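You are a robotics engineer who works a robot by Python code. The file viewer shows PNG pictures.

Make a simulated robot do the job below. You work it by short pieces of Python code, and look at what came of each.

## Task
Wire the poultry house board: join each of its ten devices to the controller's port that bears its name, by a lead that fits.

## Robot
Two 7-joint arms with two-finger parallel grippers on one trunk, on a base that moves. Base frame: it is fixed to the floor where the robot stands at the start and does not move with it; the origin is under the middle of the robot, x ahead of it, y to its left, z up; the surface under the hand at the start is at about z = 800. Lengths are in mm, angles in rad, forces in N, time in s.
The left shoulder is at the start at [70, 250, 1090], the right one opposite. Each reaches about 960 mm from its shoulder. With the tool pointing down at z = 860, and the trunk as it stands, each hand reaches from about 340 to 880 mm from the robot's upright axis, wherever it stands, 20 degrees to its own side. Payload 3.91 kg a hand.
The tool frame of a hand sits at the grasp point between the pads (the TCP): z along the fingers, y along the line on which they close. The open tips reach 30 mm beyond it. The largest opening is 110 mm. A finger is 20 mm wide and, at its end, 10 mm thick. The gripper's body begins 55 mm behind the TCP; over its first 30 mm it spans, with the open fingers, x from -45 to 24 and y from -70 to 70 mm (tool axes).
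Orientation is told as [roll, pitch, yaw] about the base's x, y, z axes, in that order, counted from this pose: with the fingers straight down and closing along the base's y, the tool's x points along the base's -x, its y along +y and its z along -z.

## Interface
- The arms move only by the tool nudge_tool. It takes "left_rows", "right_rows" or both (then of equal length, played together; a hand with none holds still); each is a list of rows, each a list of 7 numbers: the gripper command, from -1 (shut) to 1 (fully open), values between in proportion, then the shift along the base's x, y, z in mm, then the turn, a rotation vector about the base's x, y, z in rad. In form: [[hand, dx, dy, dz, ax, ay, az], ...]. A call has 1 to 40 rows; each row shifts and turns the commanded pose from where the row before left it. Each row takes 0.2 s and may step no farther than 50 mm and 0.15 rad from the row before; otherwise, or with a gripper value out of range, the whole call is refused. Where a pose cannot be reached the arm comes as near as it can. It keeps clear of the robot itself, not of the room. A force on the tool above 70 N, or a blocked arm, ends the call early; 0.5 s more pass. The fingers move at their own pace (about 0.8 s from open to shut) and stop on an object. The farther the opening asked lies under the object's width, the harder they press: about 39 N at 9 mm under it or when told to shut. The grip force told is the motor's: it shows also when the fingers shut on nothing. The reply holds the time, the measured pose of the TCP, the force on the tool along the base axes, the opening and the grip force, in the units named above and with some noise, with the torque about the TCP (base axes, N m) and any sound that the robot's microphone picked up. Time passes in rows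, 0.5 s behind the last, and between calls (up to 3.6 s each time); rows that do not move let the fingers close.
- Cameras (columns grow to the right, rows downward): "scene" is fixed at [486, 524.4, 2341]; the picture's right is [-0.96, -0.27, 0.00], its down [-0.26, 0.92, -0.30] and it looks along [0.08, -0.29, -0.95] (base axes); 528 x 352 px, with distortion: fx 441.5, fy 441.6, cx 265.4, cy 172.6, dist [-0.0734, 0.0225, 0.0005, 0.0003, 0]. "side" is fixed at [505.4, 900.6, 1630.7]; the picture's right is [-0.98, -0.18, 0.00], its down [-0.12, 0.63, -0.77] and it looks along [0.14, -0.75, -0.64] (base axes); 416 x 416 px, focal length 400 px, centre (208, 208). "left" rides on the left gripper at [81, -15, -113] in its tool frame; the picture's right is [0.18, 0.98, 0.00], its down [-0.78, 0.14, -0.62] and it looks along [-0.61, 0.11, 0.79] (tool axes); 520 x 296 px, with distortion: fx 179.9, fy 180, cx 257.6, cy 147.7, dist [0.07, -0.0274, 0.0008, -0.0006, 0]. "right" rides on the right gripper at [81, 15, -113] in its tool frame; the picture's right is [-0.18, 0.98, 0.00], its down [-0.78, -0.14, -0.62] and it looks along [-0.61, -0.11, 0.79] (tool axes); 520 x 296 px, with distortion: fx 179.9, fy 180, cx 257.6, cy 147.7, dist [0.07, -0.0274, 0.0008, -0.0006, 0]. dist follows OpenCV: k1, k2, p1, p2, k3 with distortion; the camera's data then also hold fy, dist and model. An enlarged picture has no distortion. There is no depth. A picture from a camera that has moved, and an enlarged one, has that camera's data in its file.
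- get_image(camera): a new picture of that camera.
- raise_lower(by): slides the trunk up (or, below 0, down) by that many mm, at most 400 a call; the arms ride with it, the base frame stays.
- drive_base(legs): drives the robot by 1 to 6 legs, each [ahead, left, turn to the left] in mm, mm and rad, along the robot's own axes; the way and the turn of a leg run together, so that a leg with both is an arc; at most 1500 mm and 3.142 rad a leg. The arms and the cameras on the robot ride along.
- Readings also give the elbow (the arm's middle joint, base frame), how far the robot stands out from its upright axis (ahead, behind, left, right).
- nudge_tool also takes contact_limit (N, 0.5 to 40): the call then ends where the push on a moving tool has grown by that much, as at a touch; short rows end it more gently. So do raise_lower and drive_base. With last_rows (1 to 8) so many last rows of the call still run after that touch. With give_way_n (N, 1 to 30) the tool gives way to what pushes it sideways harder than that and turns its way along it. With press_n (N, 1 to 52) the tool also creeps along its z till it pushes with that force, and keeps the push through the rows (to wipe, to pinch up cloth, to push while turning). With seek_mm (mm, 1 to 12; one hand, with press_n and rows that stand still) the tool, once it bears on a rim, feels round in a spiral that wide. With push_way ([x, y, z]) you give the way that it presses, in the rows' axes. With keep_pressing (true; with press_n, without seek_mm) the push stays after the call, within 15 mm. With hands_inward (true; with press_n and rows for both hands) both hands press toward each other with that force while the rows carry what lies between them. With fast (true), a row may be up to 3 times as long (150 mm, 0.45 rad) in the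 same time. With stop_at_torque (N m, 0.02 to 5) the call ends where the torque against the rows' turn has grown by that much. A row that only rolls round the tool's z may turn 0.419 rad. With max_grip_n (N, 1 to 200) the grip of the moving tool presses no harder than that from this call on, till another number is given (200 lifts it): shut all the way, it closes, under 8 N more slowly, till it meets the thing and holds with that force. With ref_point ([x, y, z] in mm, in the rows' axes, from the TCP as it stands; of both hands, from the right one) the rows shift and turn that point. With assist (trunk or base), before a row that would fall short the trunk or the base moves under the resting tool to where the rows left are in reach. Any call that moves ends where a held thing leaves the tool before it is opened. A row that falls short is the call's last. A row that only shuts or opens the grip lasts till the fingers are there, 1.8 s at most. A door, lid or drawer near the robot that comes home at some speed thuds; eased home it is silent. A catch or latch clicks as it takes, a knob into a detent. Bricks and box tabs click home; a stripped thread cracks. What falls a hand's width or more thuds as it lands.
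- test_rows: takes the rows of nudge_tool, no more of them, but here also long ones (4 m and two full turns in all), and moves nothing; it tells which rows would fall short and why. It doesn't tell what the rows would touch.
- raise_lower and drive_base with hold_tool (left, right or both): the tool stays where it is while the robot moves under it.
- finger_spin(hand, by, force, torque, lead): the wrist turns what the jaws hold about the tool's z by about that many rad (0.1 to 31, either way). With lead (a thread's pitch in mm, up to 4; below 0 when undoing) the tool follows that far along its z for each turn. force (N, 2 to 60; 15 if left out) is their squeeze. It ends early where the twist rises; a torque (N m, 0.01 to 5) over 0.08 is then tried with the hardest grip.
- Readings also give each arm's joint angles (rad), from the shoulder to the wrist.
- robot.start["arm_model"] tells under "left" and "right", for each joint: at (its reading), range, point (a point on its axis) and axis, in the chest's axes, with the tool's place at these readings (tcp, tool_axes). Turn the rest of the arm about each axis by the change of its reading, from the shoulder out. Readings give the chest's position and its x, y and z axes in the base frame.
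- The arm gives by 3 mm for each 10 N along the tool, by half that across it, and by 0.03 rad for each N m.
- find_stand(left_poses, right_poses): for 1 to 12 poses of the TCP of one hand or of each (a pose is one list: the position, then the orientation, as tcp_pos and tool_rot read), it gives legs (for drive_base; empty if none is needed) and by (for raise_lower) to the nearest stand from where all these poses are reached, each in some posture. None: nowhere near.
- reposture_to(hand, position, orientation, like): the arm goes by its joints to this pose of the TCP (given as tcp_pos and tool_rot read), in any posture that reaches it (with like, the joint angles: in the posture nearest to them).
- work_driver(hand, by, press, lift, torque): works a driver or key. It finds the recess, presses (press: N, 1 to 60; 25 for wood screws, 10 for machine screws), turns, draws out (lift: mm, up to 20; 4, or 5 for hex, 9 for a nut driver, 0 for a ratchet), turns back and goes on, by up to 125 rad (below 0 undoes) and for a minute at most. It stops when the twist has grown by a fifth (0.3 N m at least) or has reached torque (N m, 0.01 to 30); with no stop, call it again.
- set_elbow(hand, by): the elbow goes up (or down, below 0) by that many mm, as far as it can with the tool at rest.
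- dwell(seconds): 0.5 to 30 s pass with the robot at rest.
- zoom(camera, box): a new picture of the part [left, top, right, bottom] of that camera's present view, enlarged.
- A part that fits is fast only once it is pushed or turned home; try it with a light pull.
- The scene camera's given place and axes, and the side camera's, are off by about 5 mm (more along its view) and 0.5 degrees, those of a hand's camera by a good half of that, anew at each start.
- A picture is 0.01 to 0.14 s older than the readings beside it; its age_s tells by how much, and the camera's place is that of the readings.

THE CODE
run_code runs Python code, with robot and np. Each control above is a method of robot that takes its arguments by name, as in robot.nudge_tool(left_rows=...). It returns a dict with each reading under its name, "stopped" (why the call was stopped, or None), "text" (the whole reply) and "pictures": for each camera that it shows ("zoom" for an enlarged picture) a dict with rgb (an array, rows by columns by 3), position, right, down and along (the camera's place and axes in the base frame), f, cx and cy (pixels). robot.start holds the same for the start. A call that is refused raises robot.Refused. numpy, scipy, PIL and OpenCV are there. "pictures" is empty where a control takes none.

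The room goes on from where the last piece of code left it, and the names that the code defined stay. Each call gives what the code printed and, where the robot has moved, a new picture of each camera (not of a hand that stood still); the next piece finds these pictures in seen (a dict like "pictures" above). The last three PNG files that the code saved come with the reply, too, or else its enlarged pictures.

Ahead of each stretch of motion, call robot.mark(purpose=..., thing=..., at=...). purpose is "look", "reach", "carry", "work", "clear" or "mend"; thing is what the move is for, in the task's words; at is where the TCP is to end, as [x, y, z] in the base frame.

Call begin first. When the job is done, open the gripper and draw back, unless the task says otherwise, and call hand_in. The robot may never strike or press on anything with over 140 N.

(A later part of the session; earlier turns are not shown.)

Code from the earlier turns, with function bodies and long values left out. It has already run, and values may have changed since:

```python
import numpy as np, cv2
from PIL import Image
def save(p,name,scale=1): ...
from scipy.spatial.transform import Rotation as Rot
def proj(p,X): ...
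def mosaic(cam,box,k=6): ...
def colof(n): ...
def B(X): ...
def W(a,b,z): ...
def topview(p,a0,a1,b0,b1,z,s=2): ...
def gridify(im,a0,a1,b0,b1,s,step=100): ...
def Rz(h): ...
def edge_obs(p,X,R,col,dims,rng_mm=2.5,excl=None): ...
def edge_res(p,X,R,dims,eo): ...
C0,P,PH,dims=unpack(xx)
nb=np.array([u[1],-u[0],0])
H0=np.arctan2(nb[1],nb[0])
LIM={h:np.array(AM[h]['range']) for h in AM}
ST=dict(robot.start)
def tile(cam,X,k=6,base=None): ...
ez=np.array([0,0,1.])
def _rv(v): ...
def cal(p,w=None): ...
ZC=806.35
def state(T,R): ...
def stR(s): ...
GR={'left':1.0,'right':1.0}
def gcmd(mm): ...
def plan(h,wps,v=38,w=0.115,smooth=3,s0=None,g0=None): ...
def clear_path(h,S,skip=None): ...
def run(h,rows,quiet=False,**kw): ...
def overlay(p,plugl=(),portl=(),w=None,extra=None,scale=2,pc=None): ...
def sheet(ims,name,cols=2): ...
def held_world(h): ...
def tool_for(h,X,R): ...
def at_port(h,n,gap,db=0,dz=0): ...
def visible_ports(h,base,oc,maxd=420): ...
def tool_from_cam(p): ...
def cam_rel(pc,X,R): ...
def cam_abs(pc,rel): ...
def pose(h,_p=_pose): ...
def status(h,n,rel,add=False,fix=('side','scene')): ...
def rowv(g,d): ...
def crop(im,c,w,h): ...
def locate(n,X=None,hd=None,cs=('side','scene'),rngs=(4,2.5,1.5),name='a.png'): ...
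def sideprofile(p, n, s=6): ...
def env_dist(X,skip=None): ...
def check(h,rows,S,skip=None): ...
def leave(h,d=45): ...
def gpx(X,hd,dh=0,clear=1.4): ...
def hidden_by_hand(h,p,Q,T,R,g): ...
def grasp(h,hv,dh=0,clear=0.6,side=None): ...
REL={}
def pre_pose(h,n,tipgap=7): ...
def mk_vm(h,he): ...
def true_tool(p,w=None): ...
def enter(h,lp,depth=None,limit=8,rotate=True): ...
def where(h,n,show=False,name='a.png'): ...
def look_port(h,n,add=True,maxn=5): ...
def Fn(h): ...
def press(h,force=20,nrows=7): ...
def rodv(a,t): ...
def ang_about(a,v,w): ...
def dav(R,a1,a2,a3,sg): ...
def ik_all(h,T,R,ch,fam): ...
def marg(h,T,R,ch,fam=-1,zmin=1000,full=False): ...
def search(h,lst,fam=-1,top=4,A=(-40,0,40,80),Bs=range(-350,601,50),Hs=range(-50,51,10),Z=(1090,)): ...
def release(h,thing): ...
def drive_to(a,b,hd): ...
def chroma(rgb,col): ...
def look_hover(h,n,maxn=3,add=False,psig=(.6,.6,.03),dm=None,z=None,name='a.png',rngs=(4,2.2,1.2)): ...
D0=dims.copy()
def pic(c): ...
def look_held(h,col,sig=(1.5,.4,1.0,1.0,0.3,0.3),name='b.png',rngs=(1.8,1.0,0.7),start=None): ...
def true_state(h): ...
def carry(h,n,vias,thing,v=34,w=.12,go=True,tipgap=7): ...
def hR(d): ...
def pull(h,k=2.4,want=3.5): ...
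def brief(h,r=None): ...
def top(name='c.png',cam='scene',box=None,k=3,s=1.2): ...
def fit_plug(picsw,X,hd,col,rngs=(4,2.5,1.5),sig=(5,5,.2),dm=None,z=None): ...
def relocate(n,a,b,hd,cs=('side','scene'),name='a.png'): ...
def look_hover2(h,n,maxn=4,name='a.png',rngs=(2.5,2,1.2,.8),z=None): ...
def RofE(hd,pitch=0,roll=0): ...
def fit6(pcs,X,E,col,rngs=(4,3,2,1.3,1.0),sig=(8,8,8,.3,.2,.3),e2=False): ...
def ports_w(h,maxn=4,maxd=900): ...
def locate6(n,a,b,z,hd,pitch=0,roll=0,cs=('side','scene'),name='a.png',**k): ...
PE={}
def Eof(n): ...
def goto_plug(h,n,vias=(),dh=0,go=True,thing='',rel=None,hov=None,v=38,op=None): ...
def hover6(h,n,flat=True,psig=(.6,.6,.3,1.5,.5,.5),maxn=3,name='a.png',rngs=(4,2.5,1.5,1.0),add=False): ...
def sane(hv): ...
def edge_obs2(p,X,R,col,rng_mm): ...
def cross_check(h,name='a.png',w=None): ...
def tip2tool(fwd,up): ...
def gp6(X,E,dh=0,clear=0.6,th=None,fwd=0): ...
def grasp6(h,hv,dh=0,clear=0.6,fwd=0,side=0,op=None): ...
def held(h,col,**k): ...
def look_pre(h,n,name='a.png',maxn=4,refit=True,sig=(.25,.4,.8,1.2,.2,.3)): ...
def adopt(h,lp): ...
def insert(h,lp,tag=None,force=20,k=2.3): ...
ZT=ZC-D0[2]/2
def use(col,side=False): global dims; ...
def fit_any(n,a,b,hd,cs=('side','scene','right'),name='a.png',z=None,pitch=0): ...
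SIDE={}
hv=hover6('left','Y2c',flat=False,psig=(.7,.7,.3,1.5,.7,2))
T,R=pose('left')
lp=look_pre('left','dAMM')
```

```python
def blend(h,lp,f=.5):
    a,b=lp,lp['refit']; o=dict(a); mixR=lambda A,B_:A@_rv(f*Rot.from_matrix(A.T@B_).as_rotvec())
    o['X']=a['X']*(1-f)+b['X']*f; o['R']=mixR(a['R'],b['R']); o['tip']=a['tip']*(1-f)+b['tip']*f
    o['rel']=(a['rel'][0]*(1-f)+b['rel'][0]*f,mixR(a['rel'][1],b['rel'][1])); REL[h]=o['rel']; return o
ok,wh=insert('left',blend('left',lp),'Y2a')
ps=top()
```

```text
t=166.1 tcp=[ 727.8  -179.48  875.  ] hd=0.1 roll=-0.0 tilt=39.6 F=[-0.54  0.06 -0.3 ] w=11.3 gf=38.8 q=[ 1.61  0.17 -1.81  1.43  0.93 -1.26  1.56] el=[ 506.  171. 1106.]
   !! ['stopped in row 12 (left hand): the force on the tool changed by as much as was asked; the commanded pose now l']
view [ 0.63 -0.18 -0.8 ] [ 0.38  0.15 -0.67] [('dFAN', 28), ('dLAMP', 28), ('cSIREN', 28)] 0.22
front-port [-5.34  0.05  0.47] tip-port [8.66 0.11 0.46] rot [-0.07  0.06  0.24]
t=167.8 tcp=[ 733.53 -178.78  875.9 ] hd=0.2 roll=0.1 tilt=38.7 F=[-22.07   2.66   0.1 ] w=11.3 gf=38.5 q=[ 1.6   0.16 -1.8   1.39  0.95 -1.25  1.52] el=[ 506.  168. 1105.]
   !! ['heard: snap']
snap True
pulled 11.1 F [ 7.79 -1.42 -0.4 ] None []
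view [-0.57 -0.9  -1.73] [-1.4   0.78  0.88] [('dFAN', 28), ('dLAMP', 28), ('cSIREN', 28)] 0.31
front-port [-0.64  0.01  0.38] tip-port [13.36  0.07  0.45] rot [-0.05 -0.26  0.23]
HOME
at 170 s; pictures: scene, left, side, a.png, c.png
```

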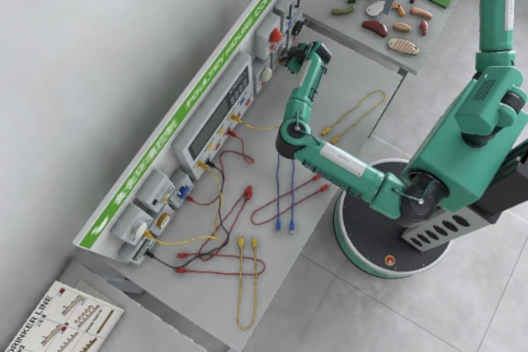

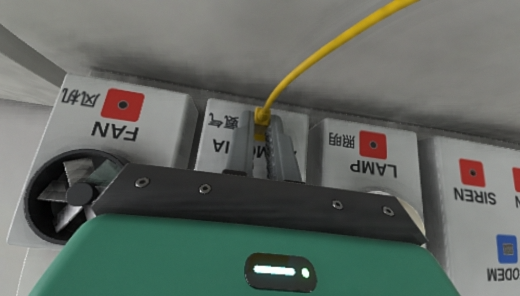

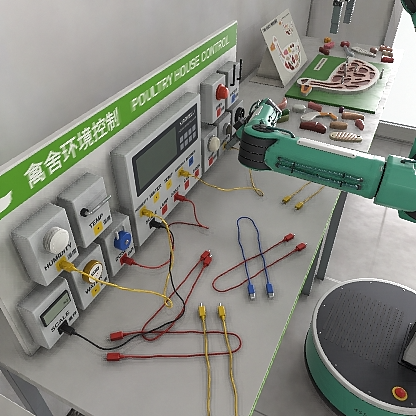

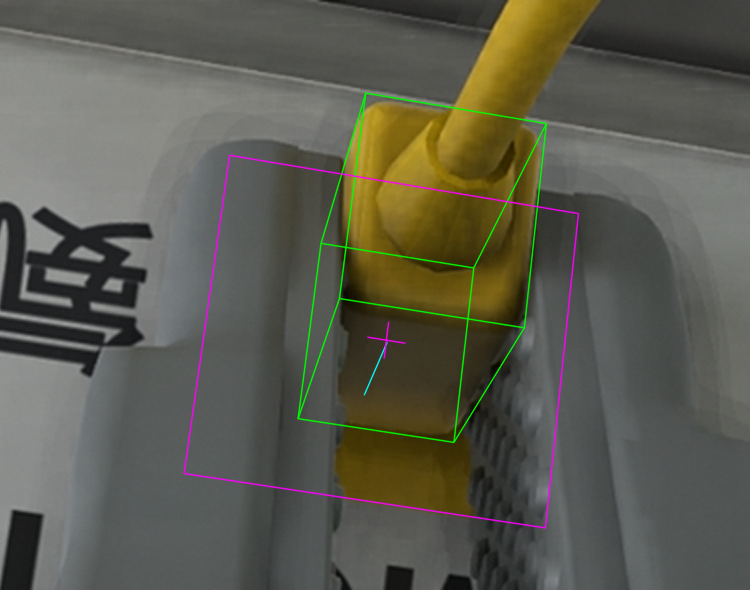

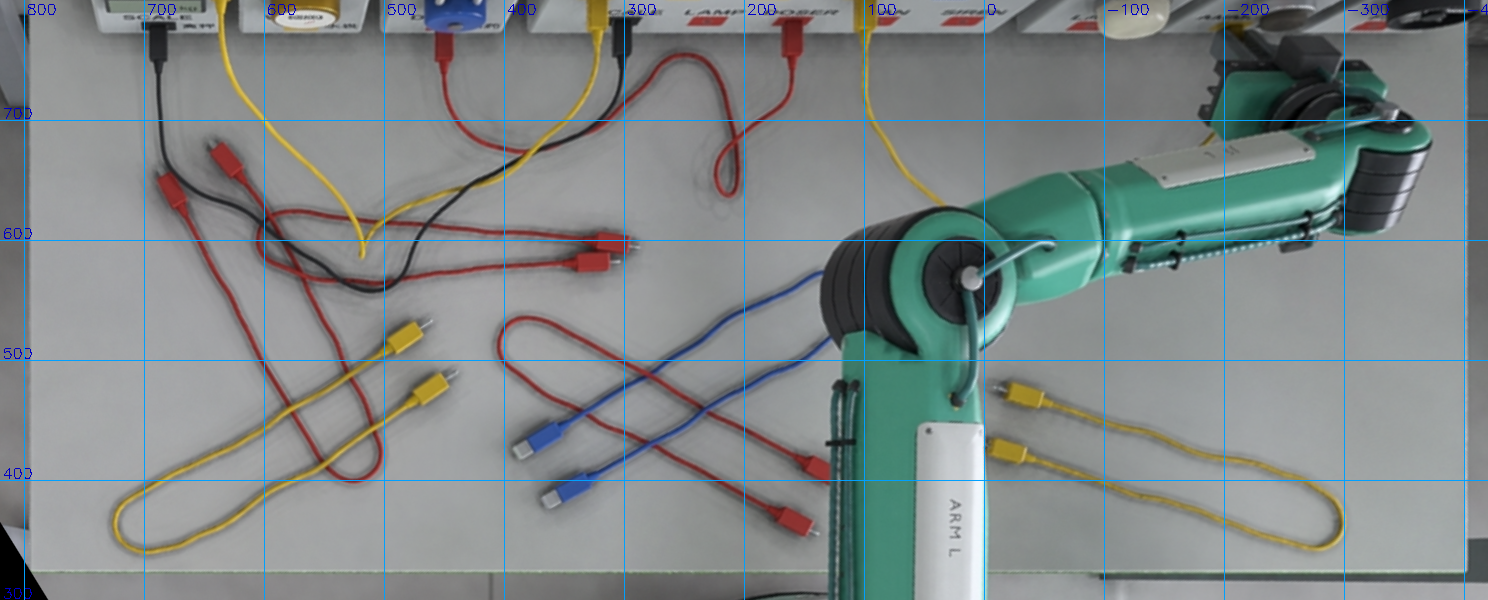

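```python
a=mosaic('scene',[135,195,275,335],6); save(a,'a.png',1.4); Msc=a
b=mosaic('side',[50,240,250,385],6); save(b,'b.png',1.3); Msd=b
```

```text
at 170 s; pictures: a.png, b.png
```

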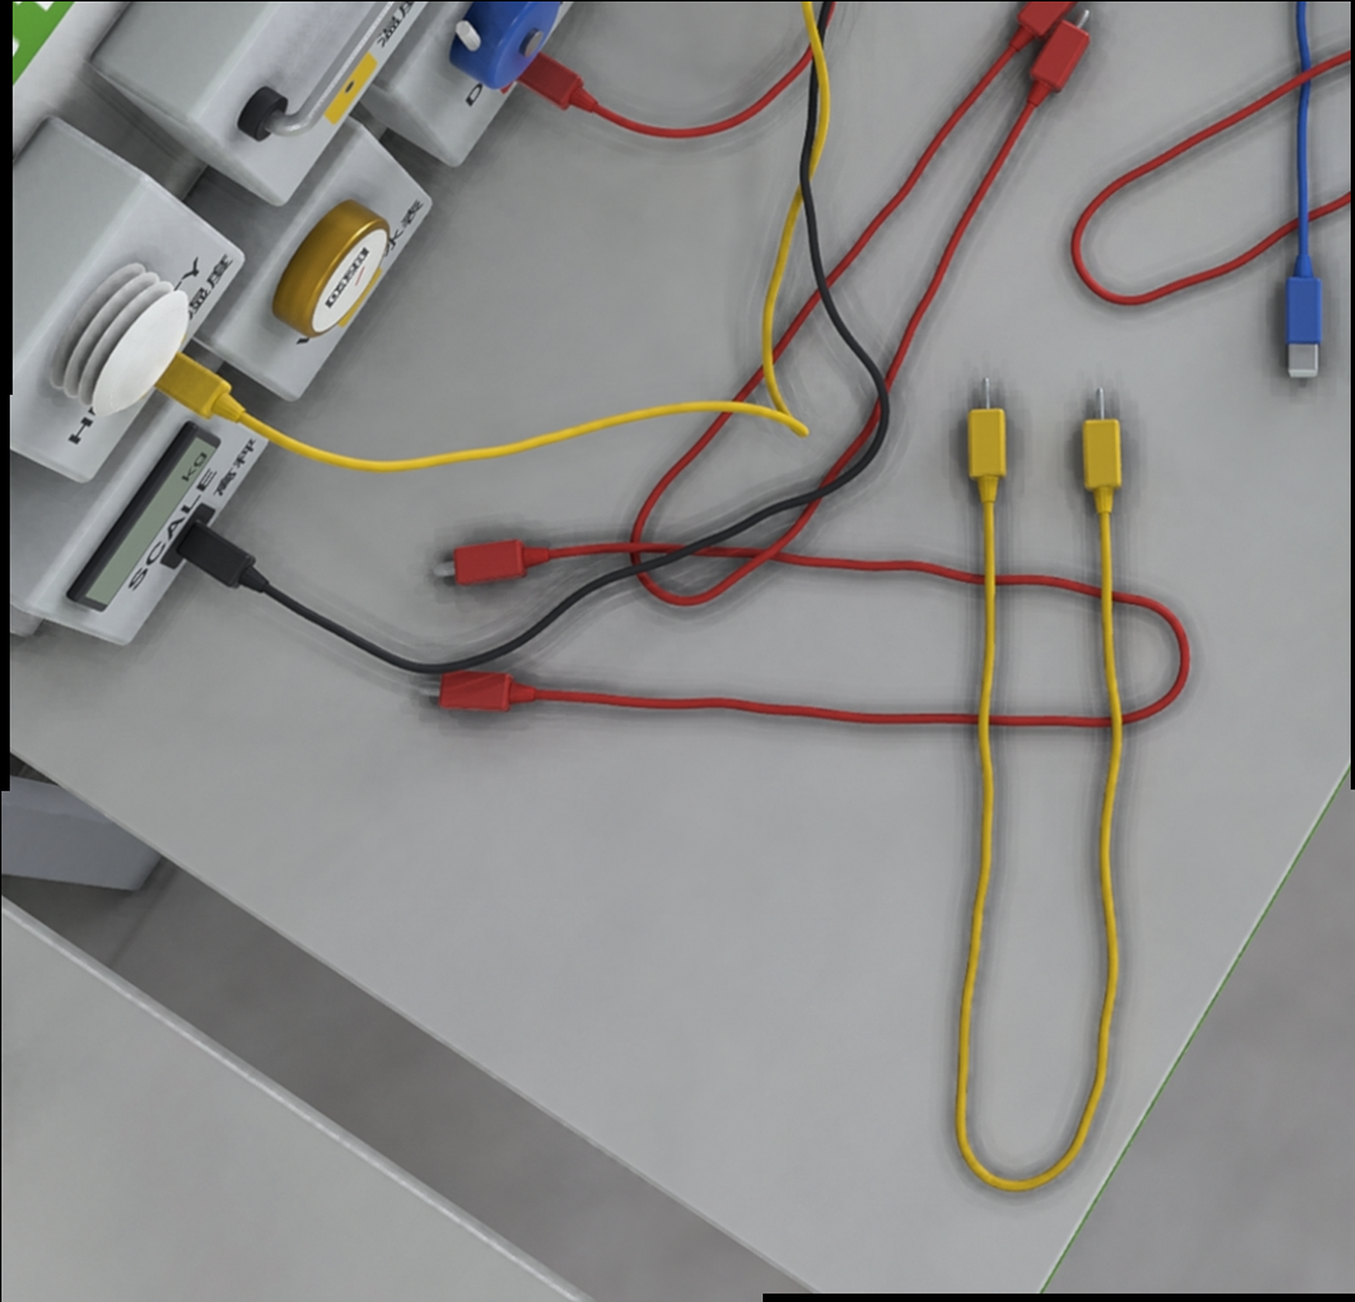

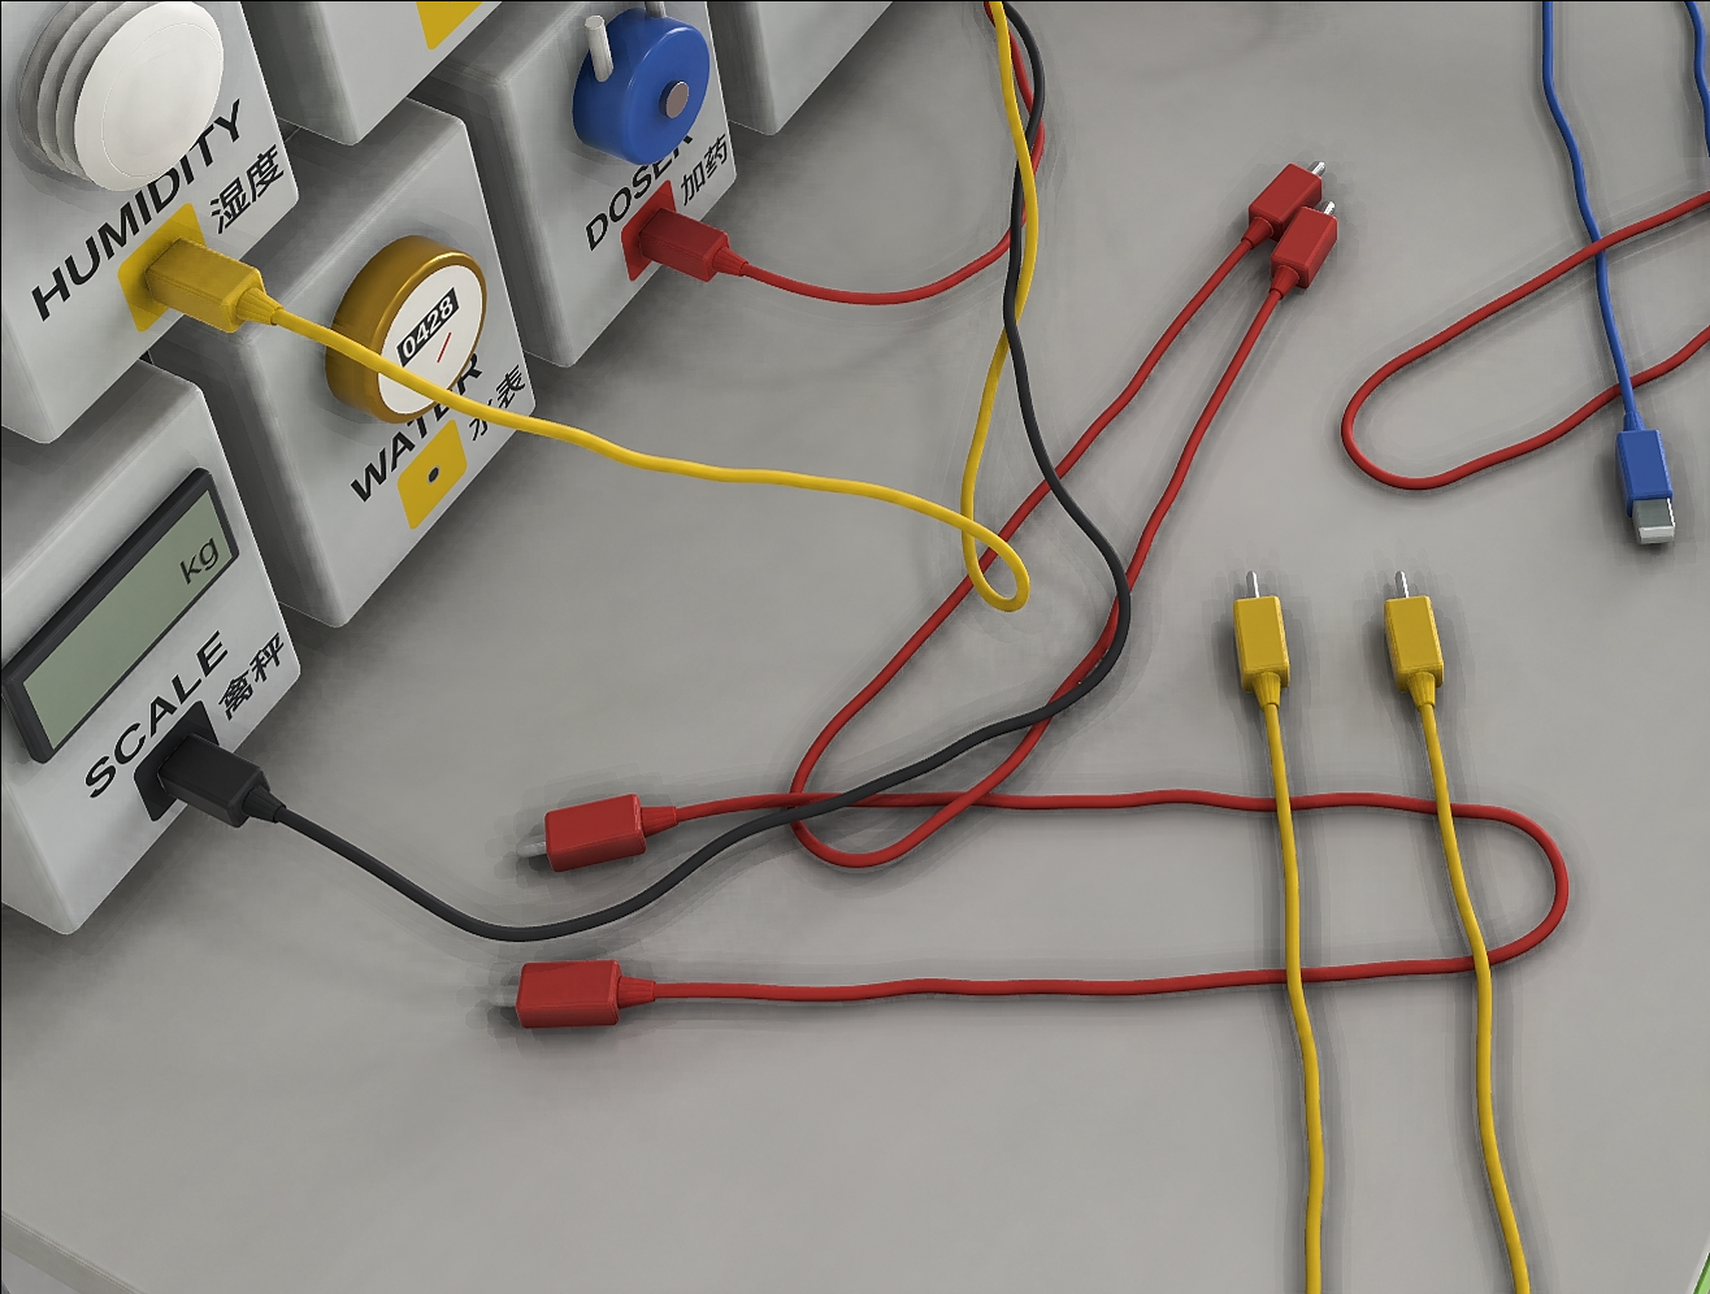

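```python
import inspect
ps=top('c.png')
m=mosaic('side',[60,130,360,416],4); Image.fromarray(m['rgb']).save('b.png'); print(m['rgb'].shape)
m2=mosaic('scene',[130,40,400,340],4); Image.fromarray(m2['rgb']).save('a.png'); print(m2['rgb'].shape)
```

```text
(1208, 1315, 3)
(1328, 1276, 3)
at 170 s; pictures: c.png, b.png, a.png
```

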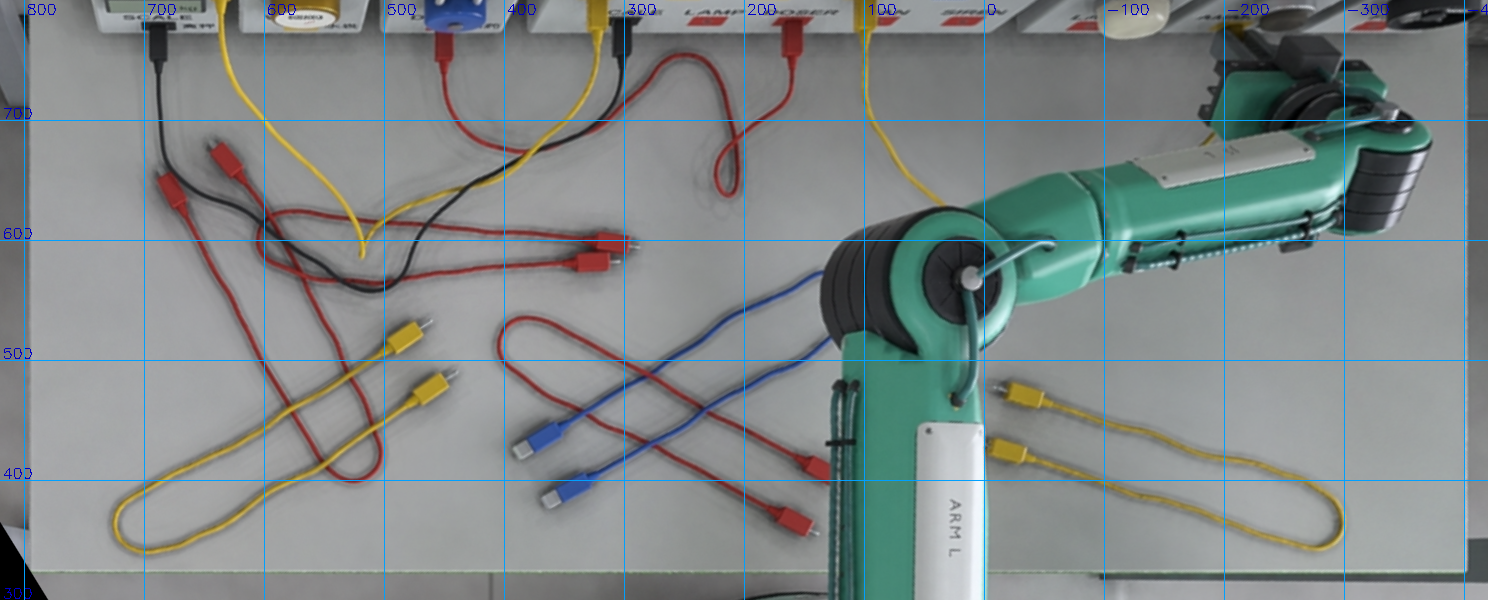

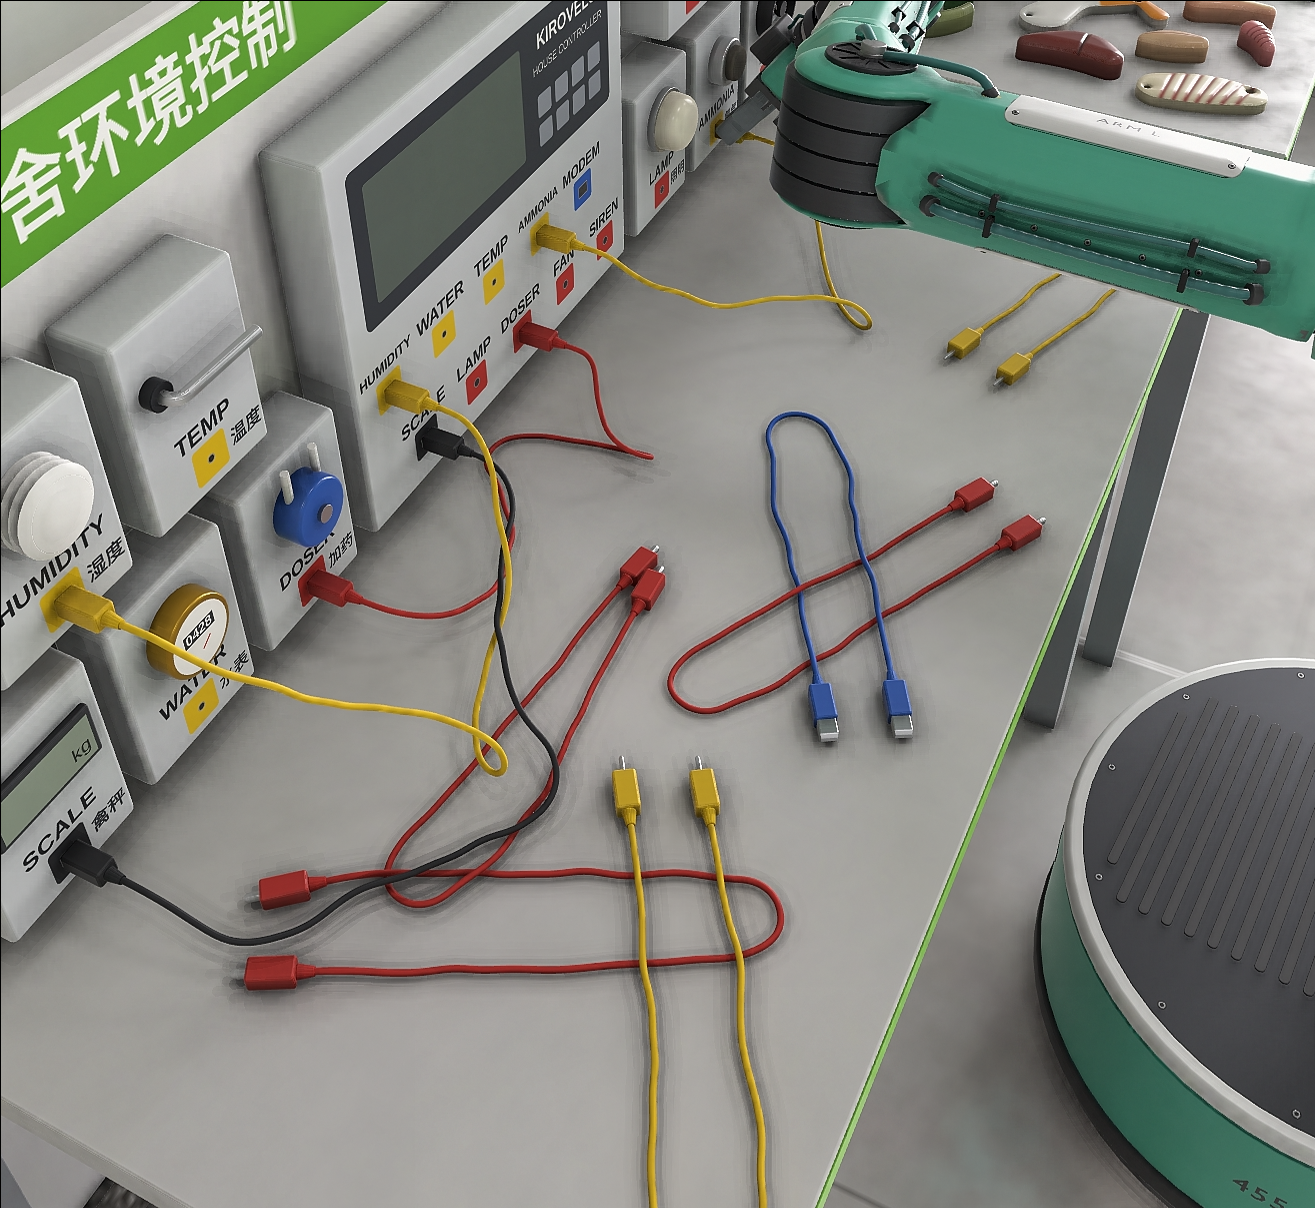

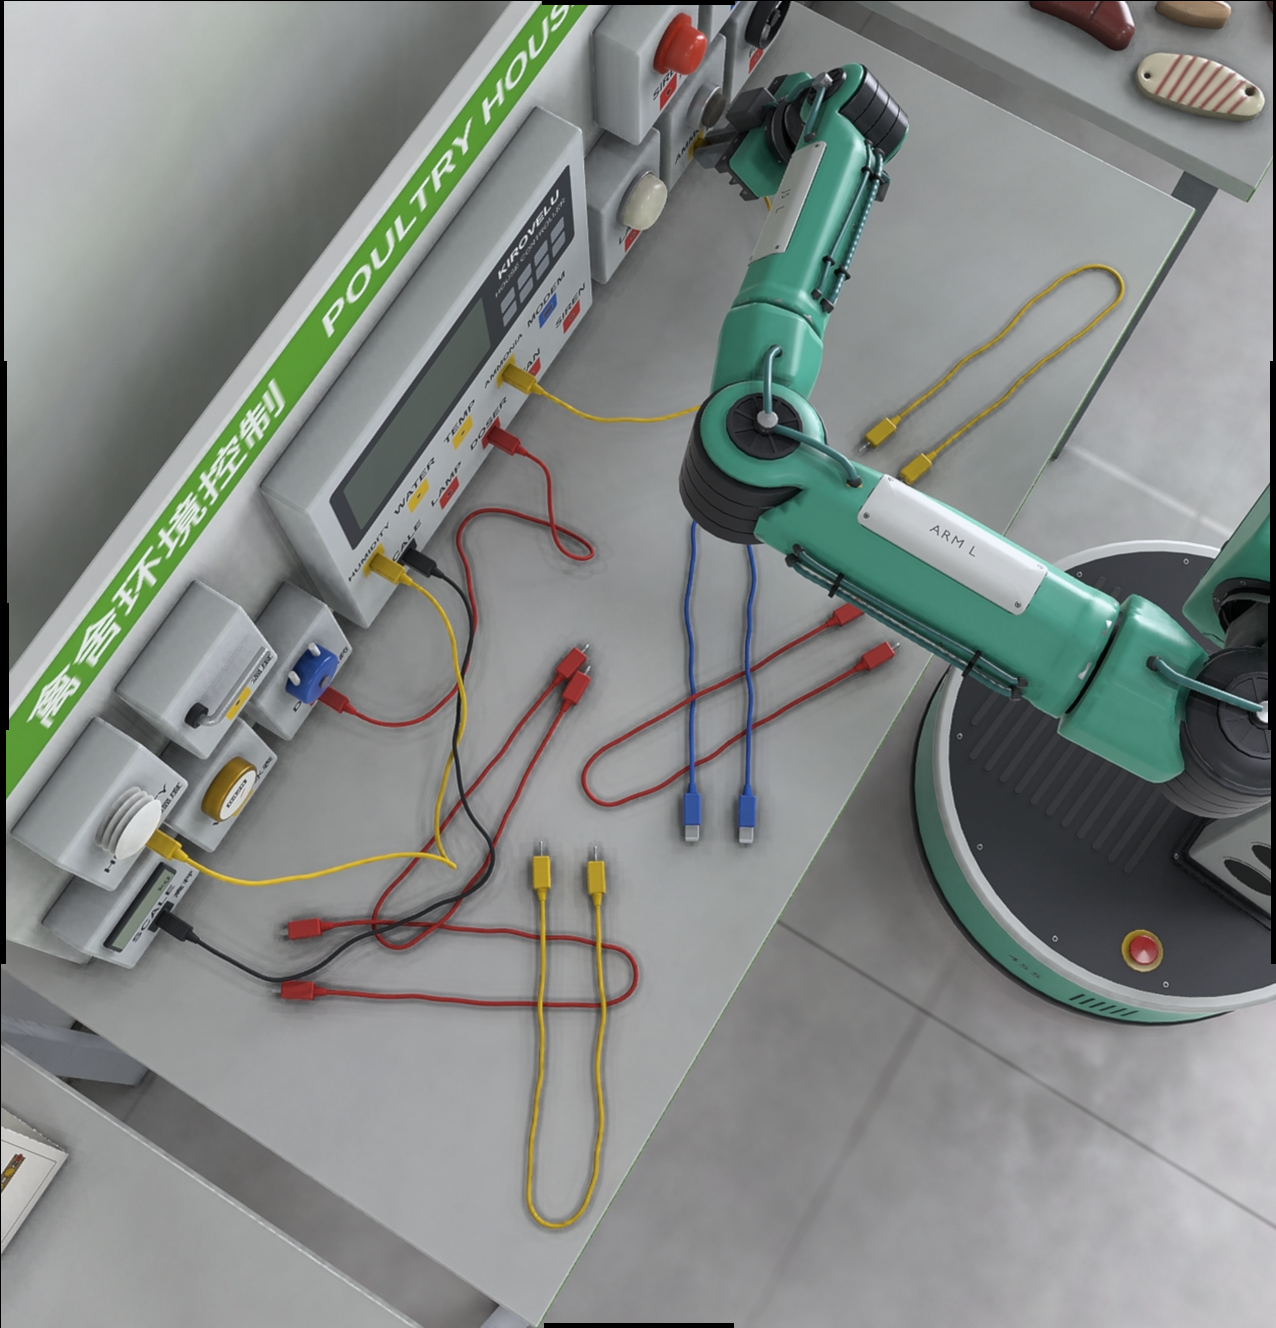

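```python
ms=mosaic('scene',[130,190,300,320],6); md=mosaic('side',[50,270,230,400],6)
cs_,cd_=cal(ms),cal(md)
ext=(520,740,500,740); s=3
outs=[]
for z in (803,815):
    outs.append(np.hstack([gridify(topview(c,*ext,z,s),*ext,s,50) for c in (cs_,cd_)]))
Image.fromarray(np.vstack(outs)).save('a.png')
from scipy import ndimage as ndi
def cmask(rgb,col):
    f=rgb.astype(float); r,g,b=f[...,0],f[...,1],f[...,2]
    if col=='k': return np.clip((85-f.max(2))/30,0,1)
    if col=='r': return np.clip((r-np.maximum(g,b)-25)/40,0,1)
    if col=='y': return np.clip((np.minimum(r,g)-b-25)/40,0,1)
    if col=='b': return np.clip((b-r-20)/40,0,1)
def cord_pts(pcs,col,ext,zs,step=1.5):
    a0,a1,b0,b1=ext; best=None
    ms_=[dict(p,rgb=ndi.distance_transform_edt(cmask(p['rgb'],col)>.5).astype(np.float32)) for p in pcs]
    V=[]
    for z in zs:
        V.append(np.min([np.minimum(topview(m,*ext,z,1/step),4) for m in ms_],0)*np.sum([topview(m,*ext,z,1/step) for m in ms_],0))
    return np.array(V)
zs=np.arange(800,860,1.); V=cord_pts([cs_,cd_],'k',ext,zs)
for a in range(720,560,-10):
    i=int((ext[1]-a)/1.5); sl=ndi.gaussian_filter(V[:,i,:],1.5); k,j=np.unravel_index(sl.argmax(),sl.shape); print(a,'b',ext[3]-j*1.5,'z',zs[k],round(sl.max(),1))
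for b in range(700,560,-10):
    j=int((ext[3]-b)/1.5); sl=ndi.gaussian_filter(V[:,:,j],1.5); k,i=np.unravel_index(sl.argmax(),sl.shape); print('b',b,'a',ext[1]-i*1.5,'z',zs[k],round(sl.max(),1))
```

```text
720 b 686.0 z 851.0 5.3
710 b 686.0 z 850.0 5.6
700 b 686.0 z 847.0 6.5
690 b 686.0 z 844.0 3.8
680 b 684.5 z 837.0 5.2
670 b 683.0 z 833.0 5.8
660 b 681.5 z 830.0 6.7
650 b 672.5 z 825.0 8.6
640 b 662.0 z 822.0 11.0
630 b 638.0 z 817.0 14.9
620 b 612.5 z 815.0 11.3
610 b 600.5 z 813.0 14.2
600 b 588.5 z 812.0 11.4
590 b 572.0 z 810.0 11.9
580 b 557.0 z 810.0 11.1
570 b 543.5 z 809.0 15.1
b 700 a 740.0 z 800.0 0.0
b 690 a 740.0 z 859.0 107.4
b 680 a 659.0 z 829.0 16.2
b 670 a 648.5 z 825.0 10.9
b 660 a 639.5 z 822.0 8.8
b 650 a 635.0 z 819.0 6.8
b 640 a 630.5 z 819.0 6.8
b 630 a 627.5 z 818.0 6.8
b 620 a 624.5 z 816.0 6.9
b 610 a 618.5 z 815.0 9.9
b 600 a 611.0 z 812.0 13.8
b 590 a 602.0 z 811.0 11.2
b 580 a 596.0 z 810.0 8.6
b 570 a 588.5 z 810.0 8.5
at 170 s; pictures: a.png
```

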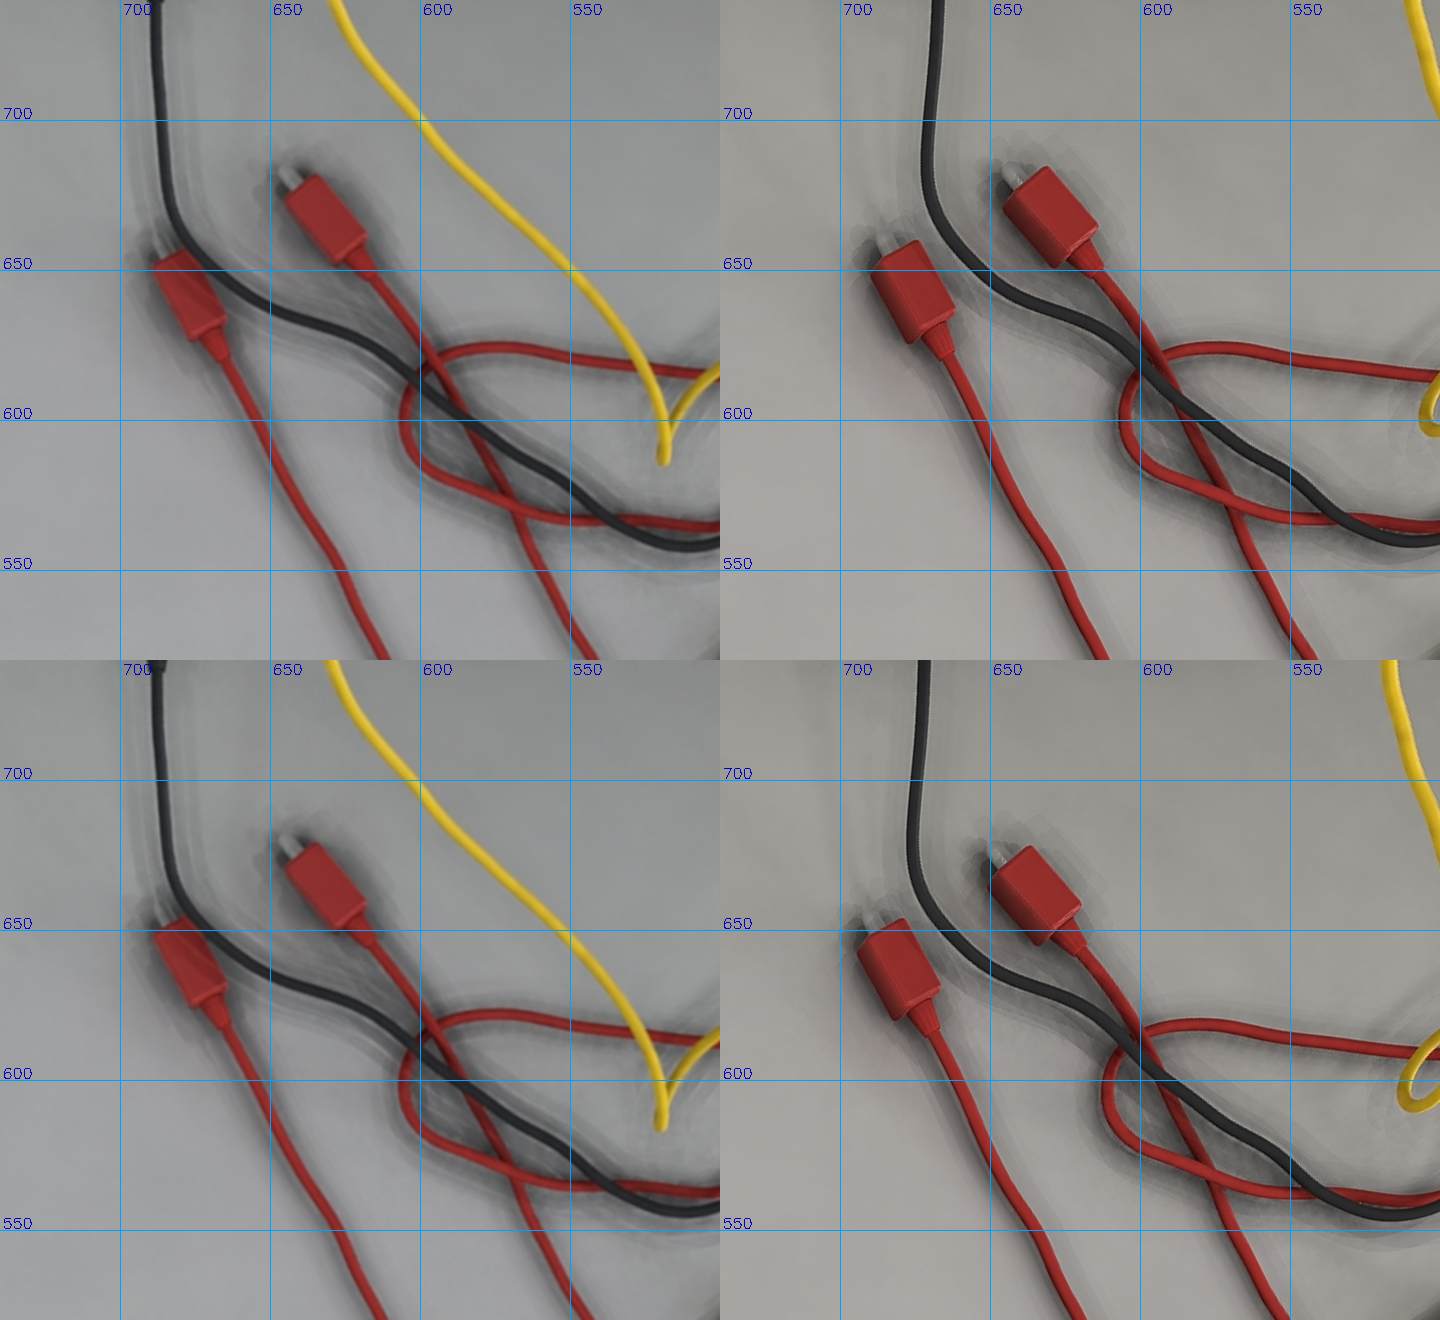

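```python
use('r'); print(B(P['R1b']),np.degrees(Eof('R1b')-[H0,0,0]))
fit_any('R1c',641,677,28,cs=('side','scene'))
fw=Rz(PH['R1c'])[:,0]
goto_plug('left','R1c',vias=[(W(600,-150,1010),hR(0)),(W(500,200,1060),hR(10)),(W(520,600,1000),hR(26))],rel='dAMM',thing='red lead for the lamp',hov=ez*45-fw*40,op=gcmd(26),go=False,v=44)
```

```text
[641.38 676.75 805.78] [28.6  0.   0. ]
0 [641.4  676.83 805.67] [28.43  0.31 -0.42] [41, 38] 74.8
45 [641.4  676.83 805.67] [28.44  0.31 -0.38] [41, 38] 74.8
90 [641.38 676.83 805.68] [ 29.38  -1.8  102.04] [42, 37] 58.8
-45 [641.38 676.83 805.69] [ 29.37  -1.78 -77.86] [42, 37] 58.9
=> [641.4  676.83 805.67] [28.44  0.31 -0.38] flat
30 rows; every row is in reach | f_table=46.4@30 f_face=5.2@0 f_knob=20.5@2 b_face=22.9@0 b_knob=18.6@2 | {'q': array([ 1.84,  1.71, -1.99,  1.58,  1.11, -0.82,  0.68]), 'margin': np.float64(0.05), 'elbow_min': 1057, 'err': np.float64(0.0), 'elbow': array([ 119.,  567., 1080.])}
at grasp {'f_table': 1.4, 'b_table': 23.1} margin 0.63
at 170 s; pictures: scene, side, a.png
```

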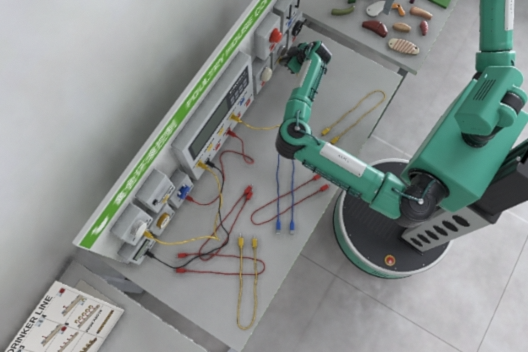

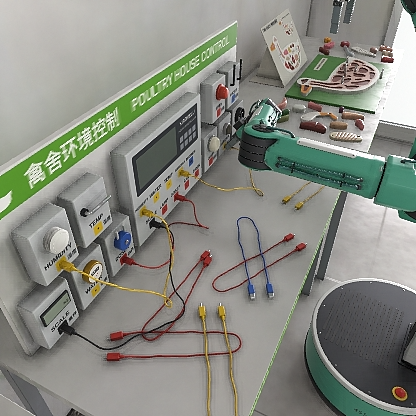

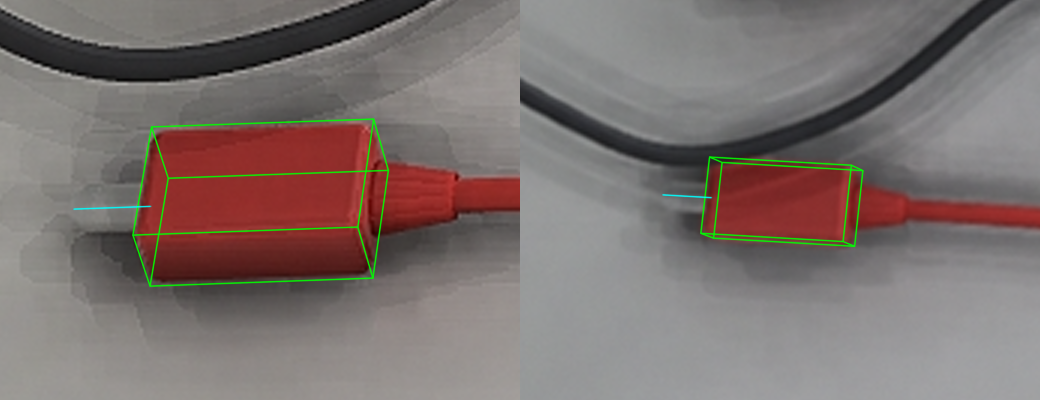

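```python
print(ST['left_joints'] if 'left_joints' in ST else [k for k in ST]); print(LIM['left'].T)
for vias in ([(W(620,-110,960),hR(-10)),(W(540,200,1020),hR(5)),(W(520,600,980),hR(26))],[(W(620,-110,960),hR(0)),(W(540,200,1020),hR(10)),(W(520,600,980),hR(26))]):
    goto_plug('left','R1c',vias=vias,rel='dAMM',thing='red lead for the lamp',hov=ez*45-fw*40,op=gcmd(26),go=False,v=44)
```

```text
['stopped', 'text', 'time_s', 'left_tcp_pos', 'left_tool_rot', 'left_force', 'left_wrist_torque', 'left_grip_width', 'left_gripper_force', 'left_joint angles', 'left_elbow', 'right_tcp_pos', 'right_tool_rot', 'right_force', 'right_wrist_torque', 'right_grip_width', 'right_gripper_force', 'right_joint angles', 'right_elbow', 'trunk travel left (down, up)', 'robot x, y, heading', 'stands out', 'chest position', 'chest axes', 'pictures', 'arm_model', "left joints allow a turn about the tool's z of", 'left_mean force', 'right_mean force', 'stopped in row 8 (left hand)', 'heard', 'stopped in row 10 (left hand)', 'stopped in row 9 (left hand)', 'stopped in row 12 (left hand)', 'stopped in row 11 (left hand)']
[[-1.15 -0.4  -2.57  0.03 -2.86 -2.01 -3.  ]
 [ 2.97  2.57  2.57  2.51  2.86  2.01  3.  ]]
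28 rows; every row is in reach | f_table=46.4@28 f_face=5.2@0 f_knob=20.5@2 b_face=22.9@0 b_knob=18.6@2 | {'q': array([ 1.87,  1.71, -2.02,  1.58,  1.11, -0.82,  0.68]), 'margin': np.float64(0.12), 'elbow_min': 1053, 'err': np.float64(0.0), 'elbow': array([ 119.,  567., 1078.])}
at grasp {'f_table': 1.4, 'b_table': 23.1} margin 0.63
28 rows; every row is in reach | f_table=46.4@28 f_face=5.2@0 f_knob=20.5@2 b_face=22.9@0 b_knob=18.6@2 | {'q': array([ 1.86,  1.71, -2.01,  1.58,  1.11, -0.82,  0.68]), 'margin': np.float64(0.12), 'elbow_min': 1054, 'err': np.float64(0.0), 'elbow': array([ 119.,  567., 1078.])}
at grasp {'f_table': 1.4, 'b_table': 23.1} margin 0.63
at 170 s; pictures: scene, side
```

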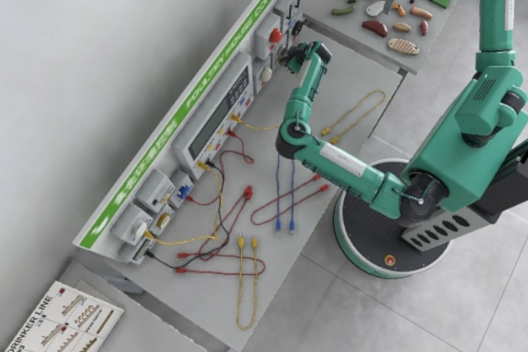

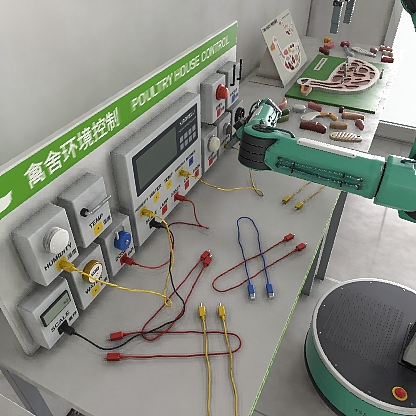

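```python
goto_plug('left','R1c',vias=[(W(620,-110,960),hR(-10)),(W(540,200,1020),hR(5)),(W(520,600,980),hR(26))],rel='dAMM',thing='red lead for the lamp',hov=ez*45-fw*40,op=gcmd(26),go=True,v=44)
use('r'); hv=hover6('left','R1c'); print(sane(hv))
```

```text
28 rows; every row is in reach | f_table=46.4@28 f_face=5.2@0 f_knob=20.5@2 b_face=22.9@0 b_knob=18.6@2 | {'q': array([ 1.87,  1.71, -2.02,  1.58,  1.11, -0.82,  0.68]), 'margin': np.float64(0.12), 'elbow_min': 1053, 'err': np.float64(0.0), 'elbow': array([ 119.,  567., 1078.])}
at grasp {'f_table': 1.4, 'b_table': 23.1} margin 0.63
t=177.7 tcp=[589.48 649.41 877.1 ] hd=28.2 roll=0.0 tilt=39.6 F=[-0.19  0.67 -0.1 ] w=26.6 gf=0.0 q=[ 1.82  1.72 -1.94  1.59  1.13 -0.86  0.66] el=[ 113.  569. 1069.]
hover R1c w [ 1.51  0.8  -1.03] [0.89 0.67 0.39] ['dWATER'] 31 edge px 0.43 plug moved [-0.32 -0.08 -0.  ] [0.26 0.   0.  ] true-read [-0.44  0.47 -1.43]
True
at 178 s; pictures: scene, left, side, a.png
```

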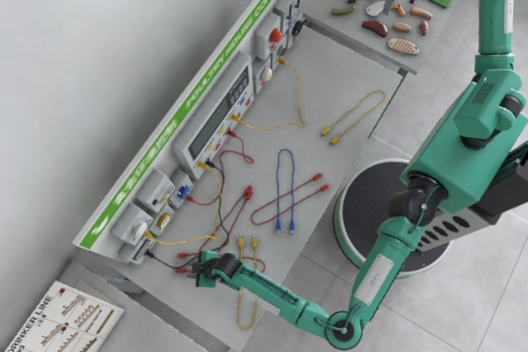

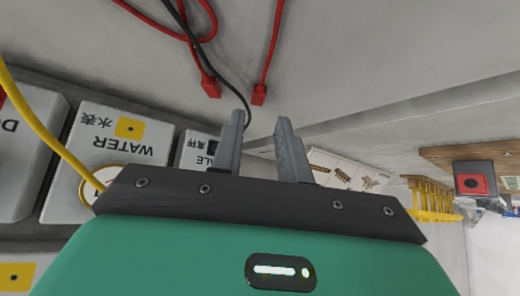

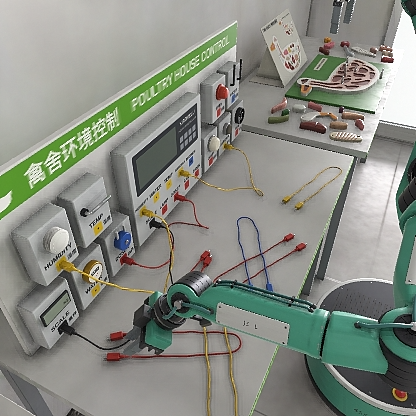

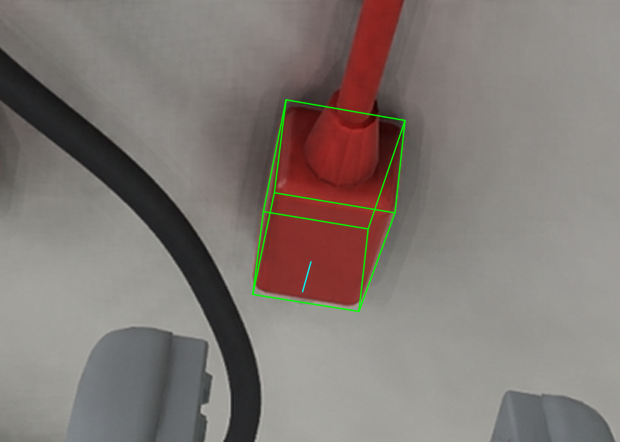

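```python
h='left'; g=GR[h]
T,R=gp6(hv['X'],hv['E'],0,0.7); fw=Rz(hv['E'][0])[:,0]
rows,S=plan(h,[(T-fw*40+ez*14,R,g,16),(T-fw*34+ez*2.2,R,g,10),(T-fw*8+ez*1.2,R,g,10),(T,R,g,8)],s0=state(hv['T'],hv['R']),smooth=2)
for q in rows: q[0]=g
print(len(rows),clear_path(h,S)['f_table'])
r=run(h,rows+[rowv(g,0*nb)])
p=pic(h); t_=tile(h,hv['X'],4,p); Image.fromarray(t_['rgb']).save('a.png')
sheet([tile('side',hv['X'],6)['rgb']],'b.png')
```

```text
8 (0.7, 8)
t=179.7 tcp=[626.11 668.67 829.3 ] hd=28.7 roll=-0.1 tilt=40.2 F=[-0.76  0.1  -0.1 ] w=26.5 gf=0.1 q=[ 1.72  1.59 -2.01  1.42  1.17 -0.68  0.7 ] el=[ 163.  566. 1080.]
at 180 s; pictures: scene, left, side, a.png, b.png
```

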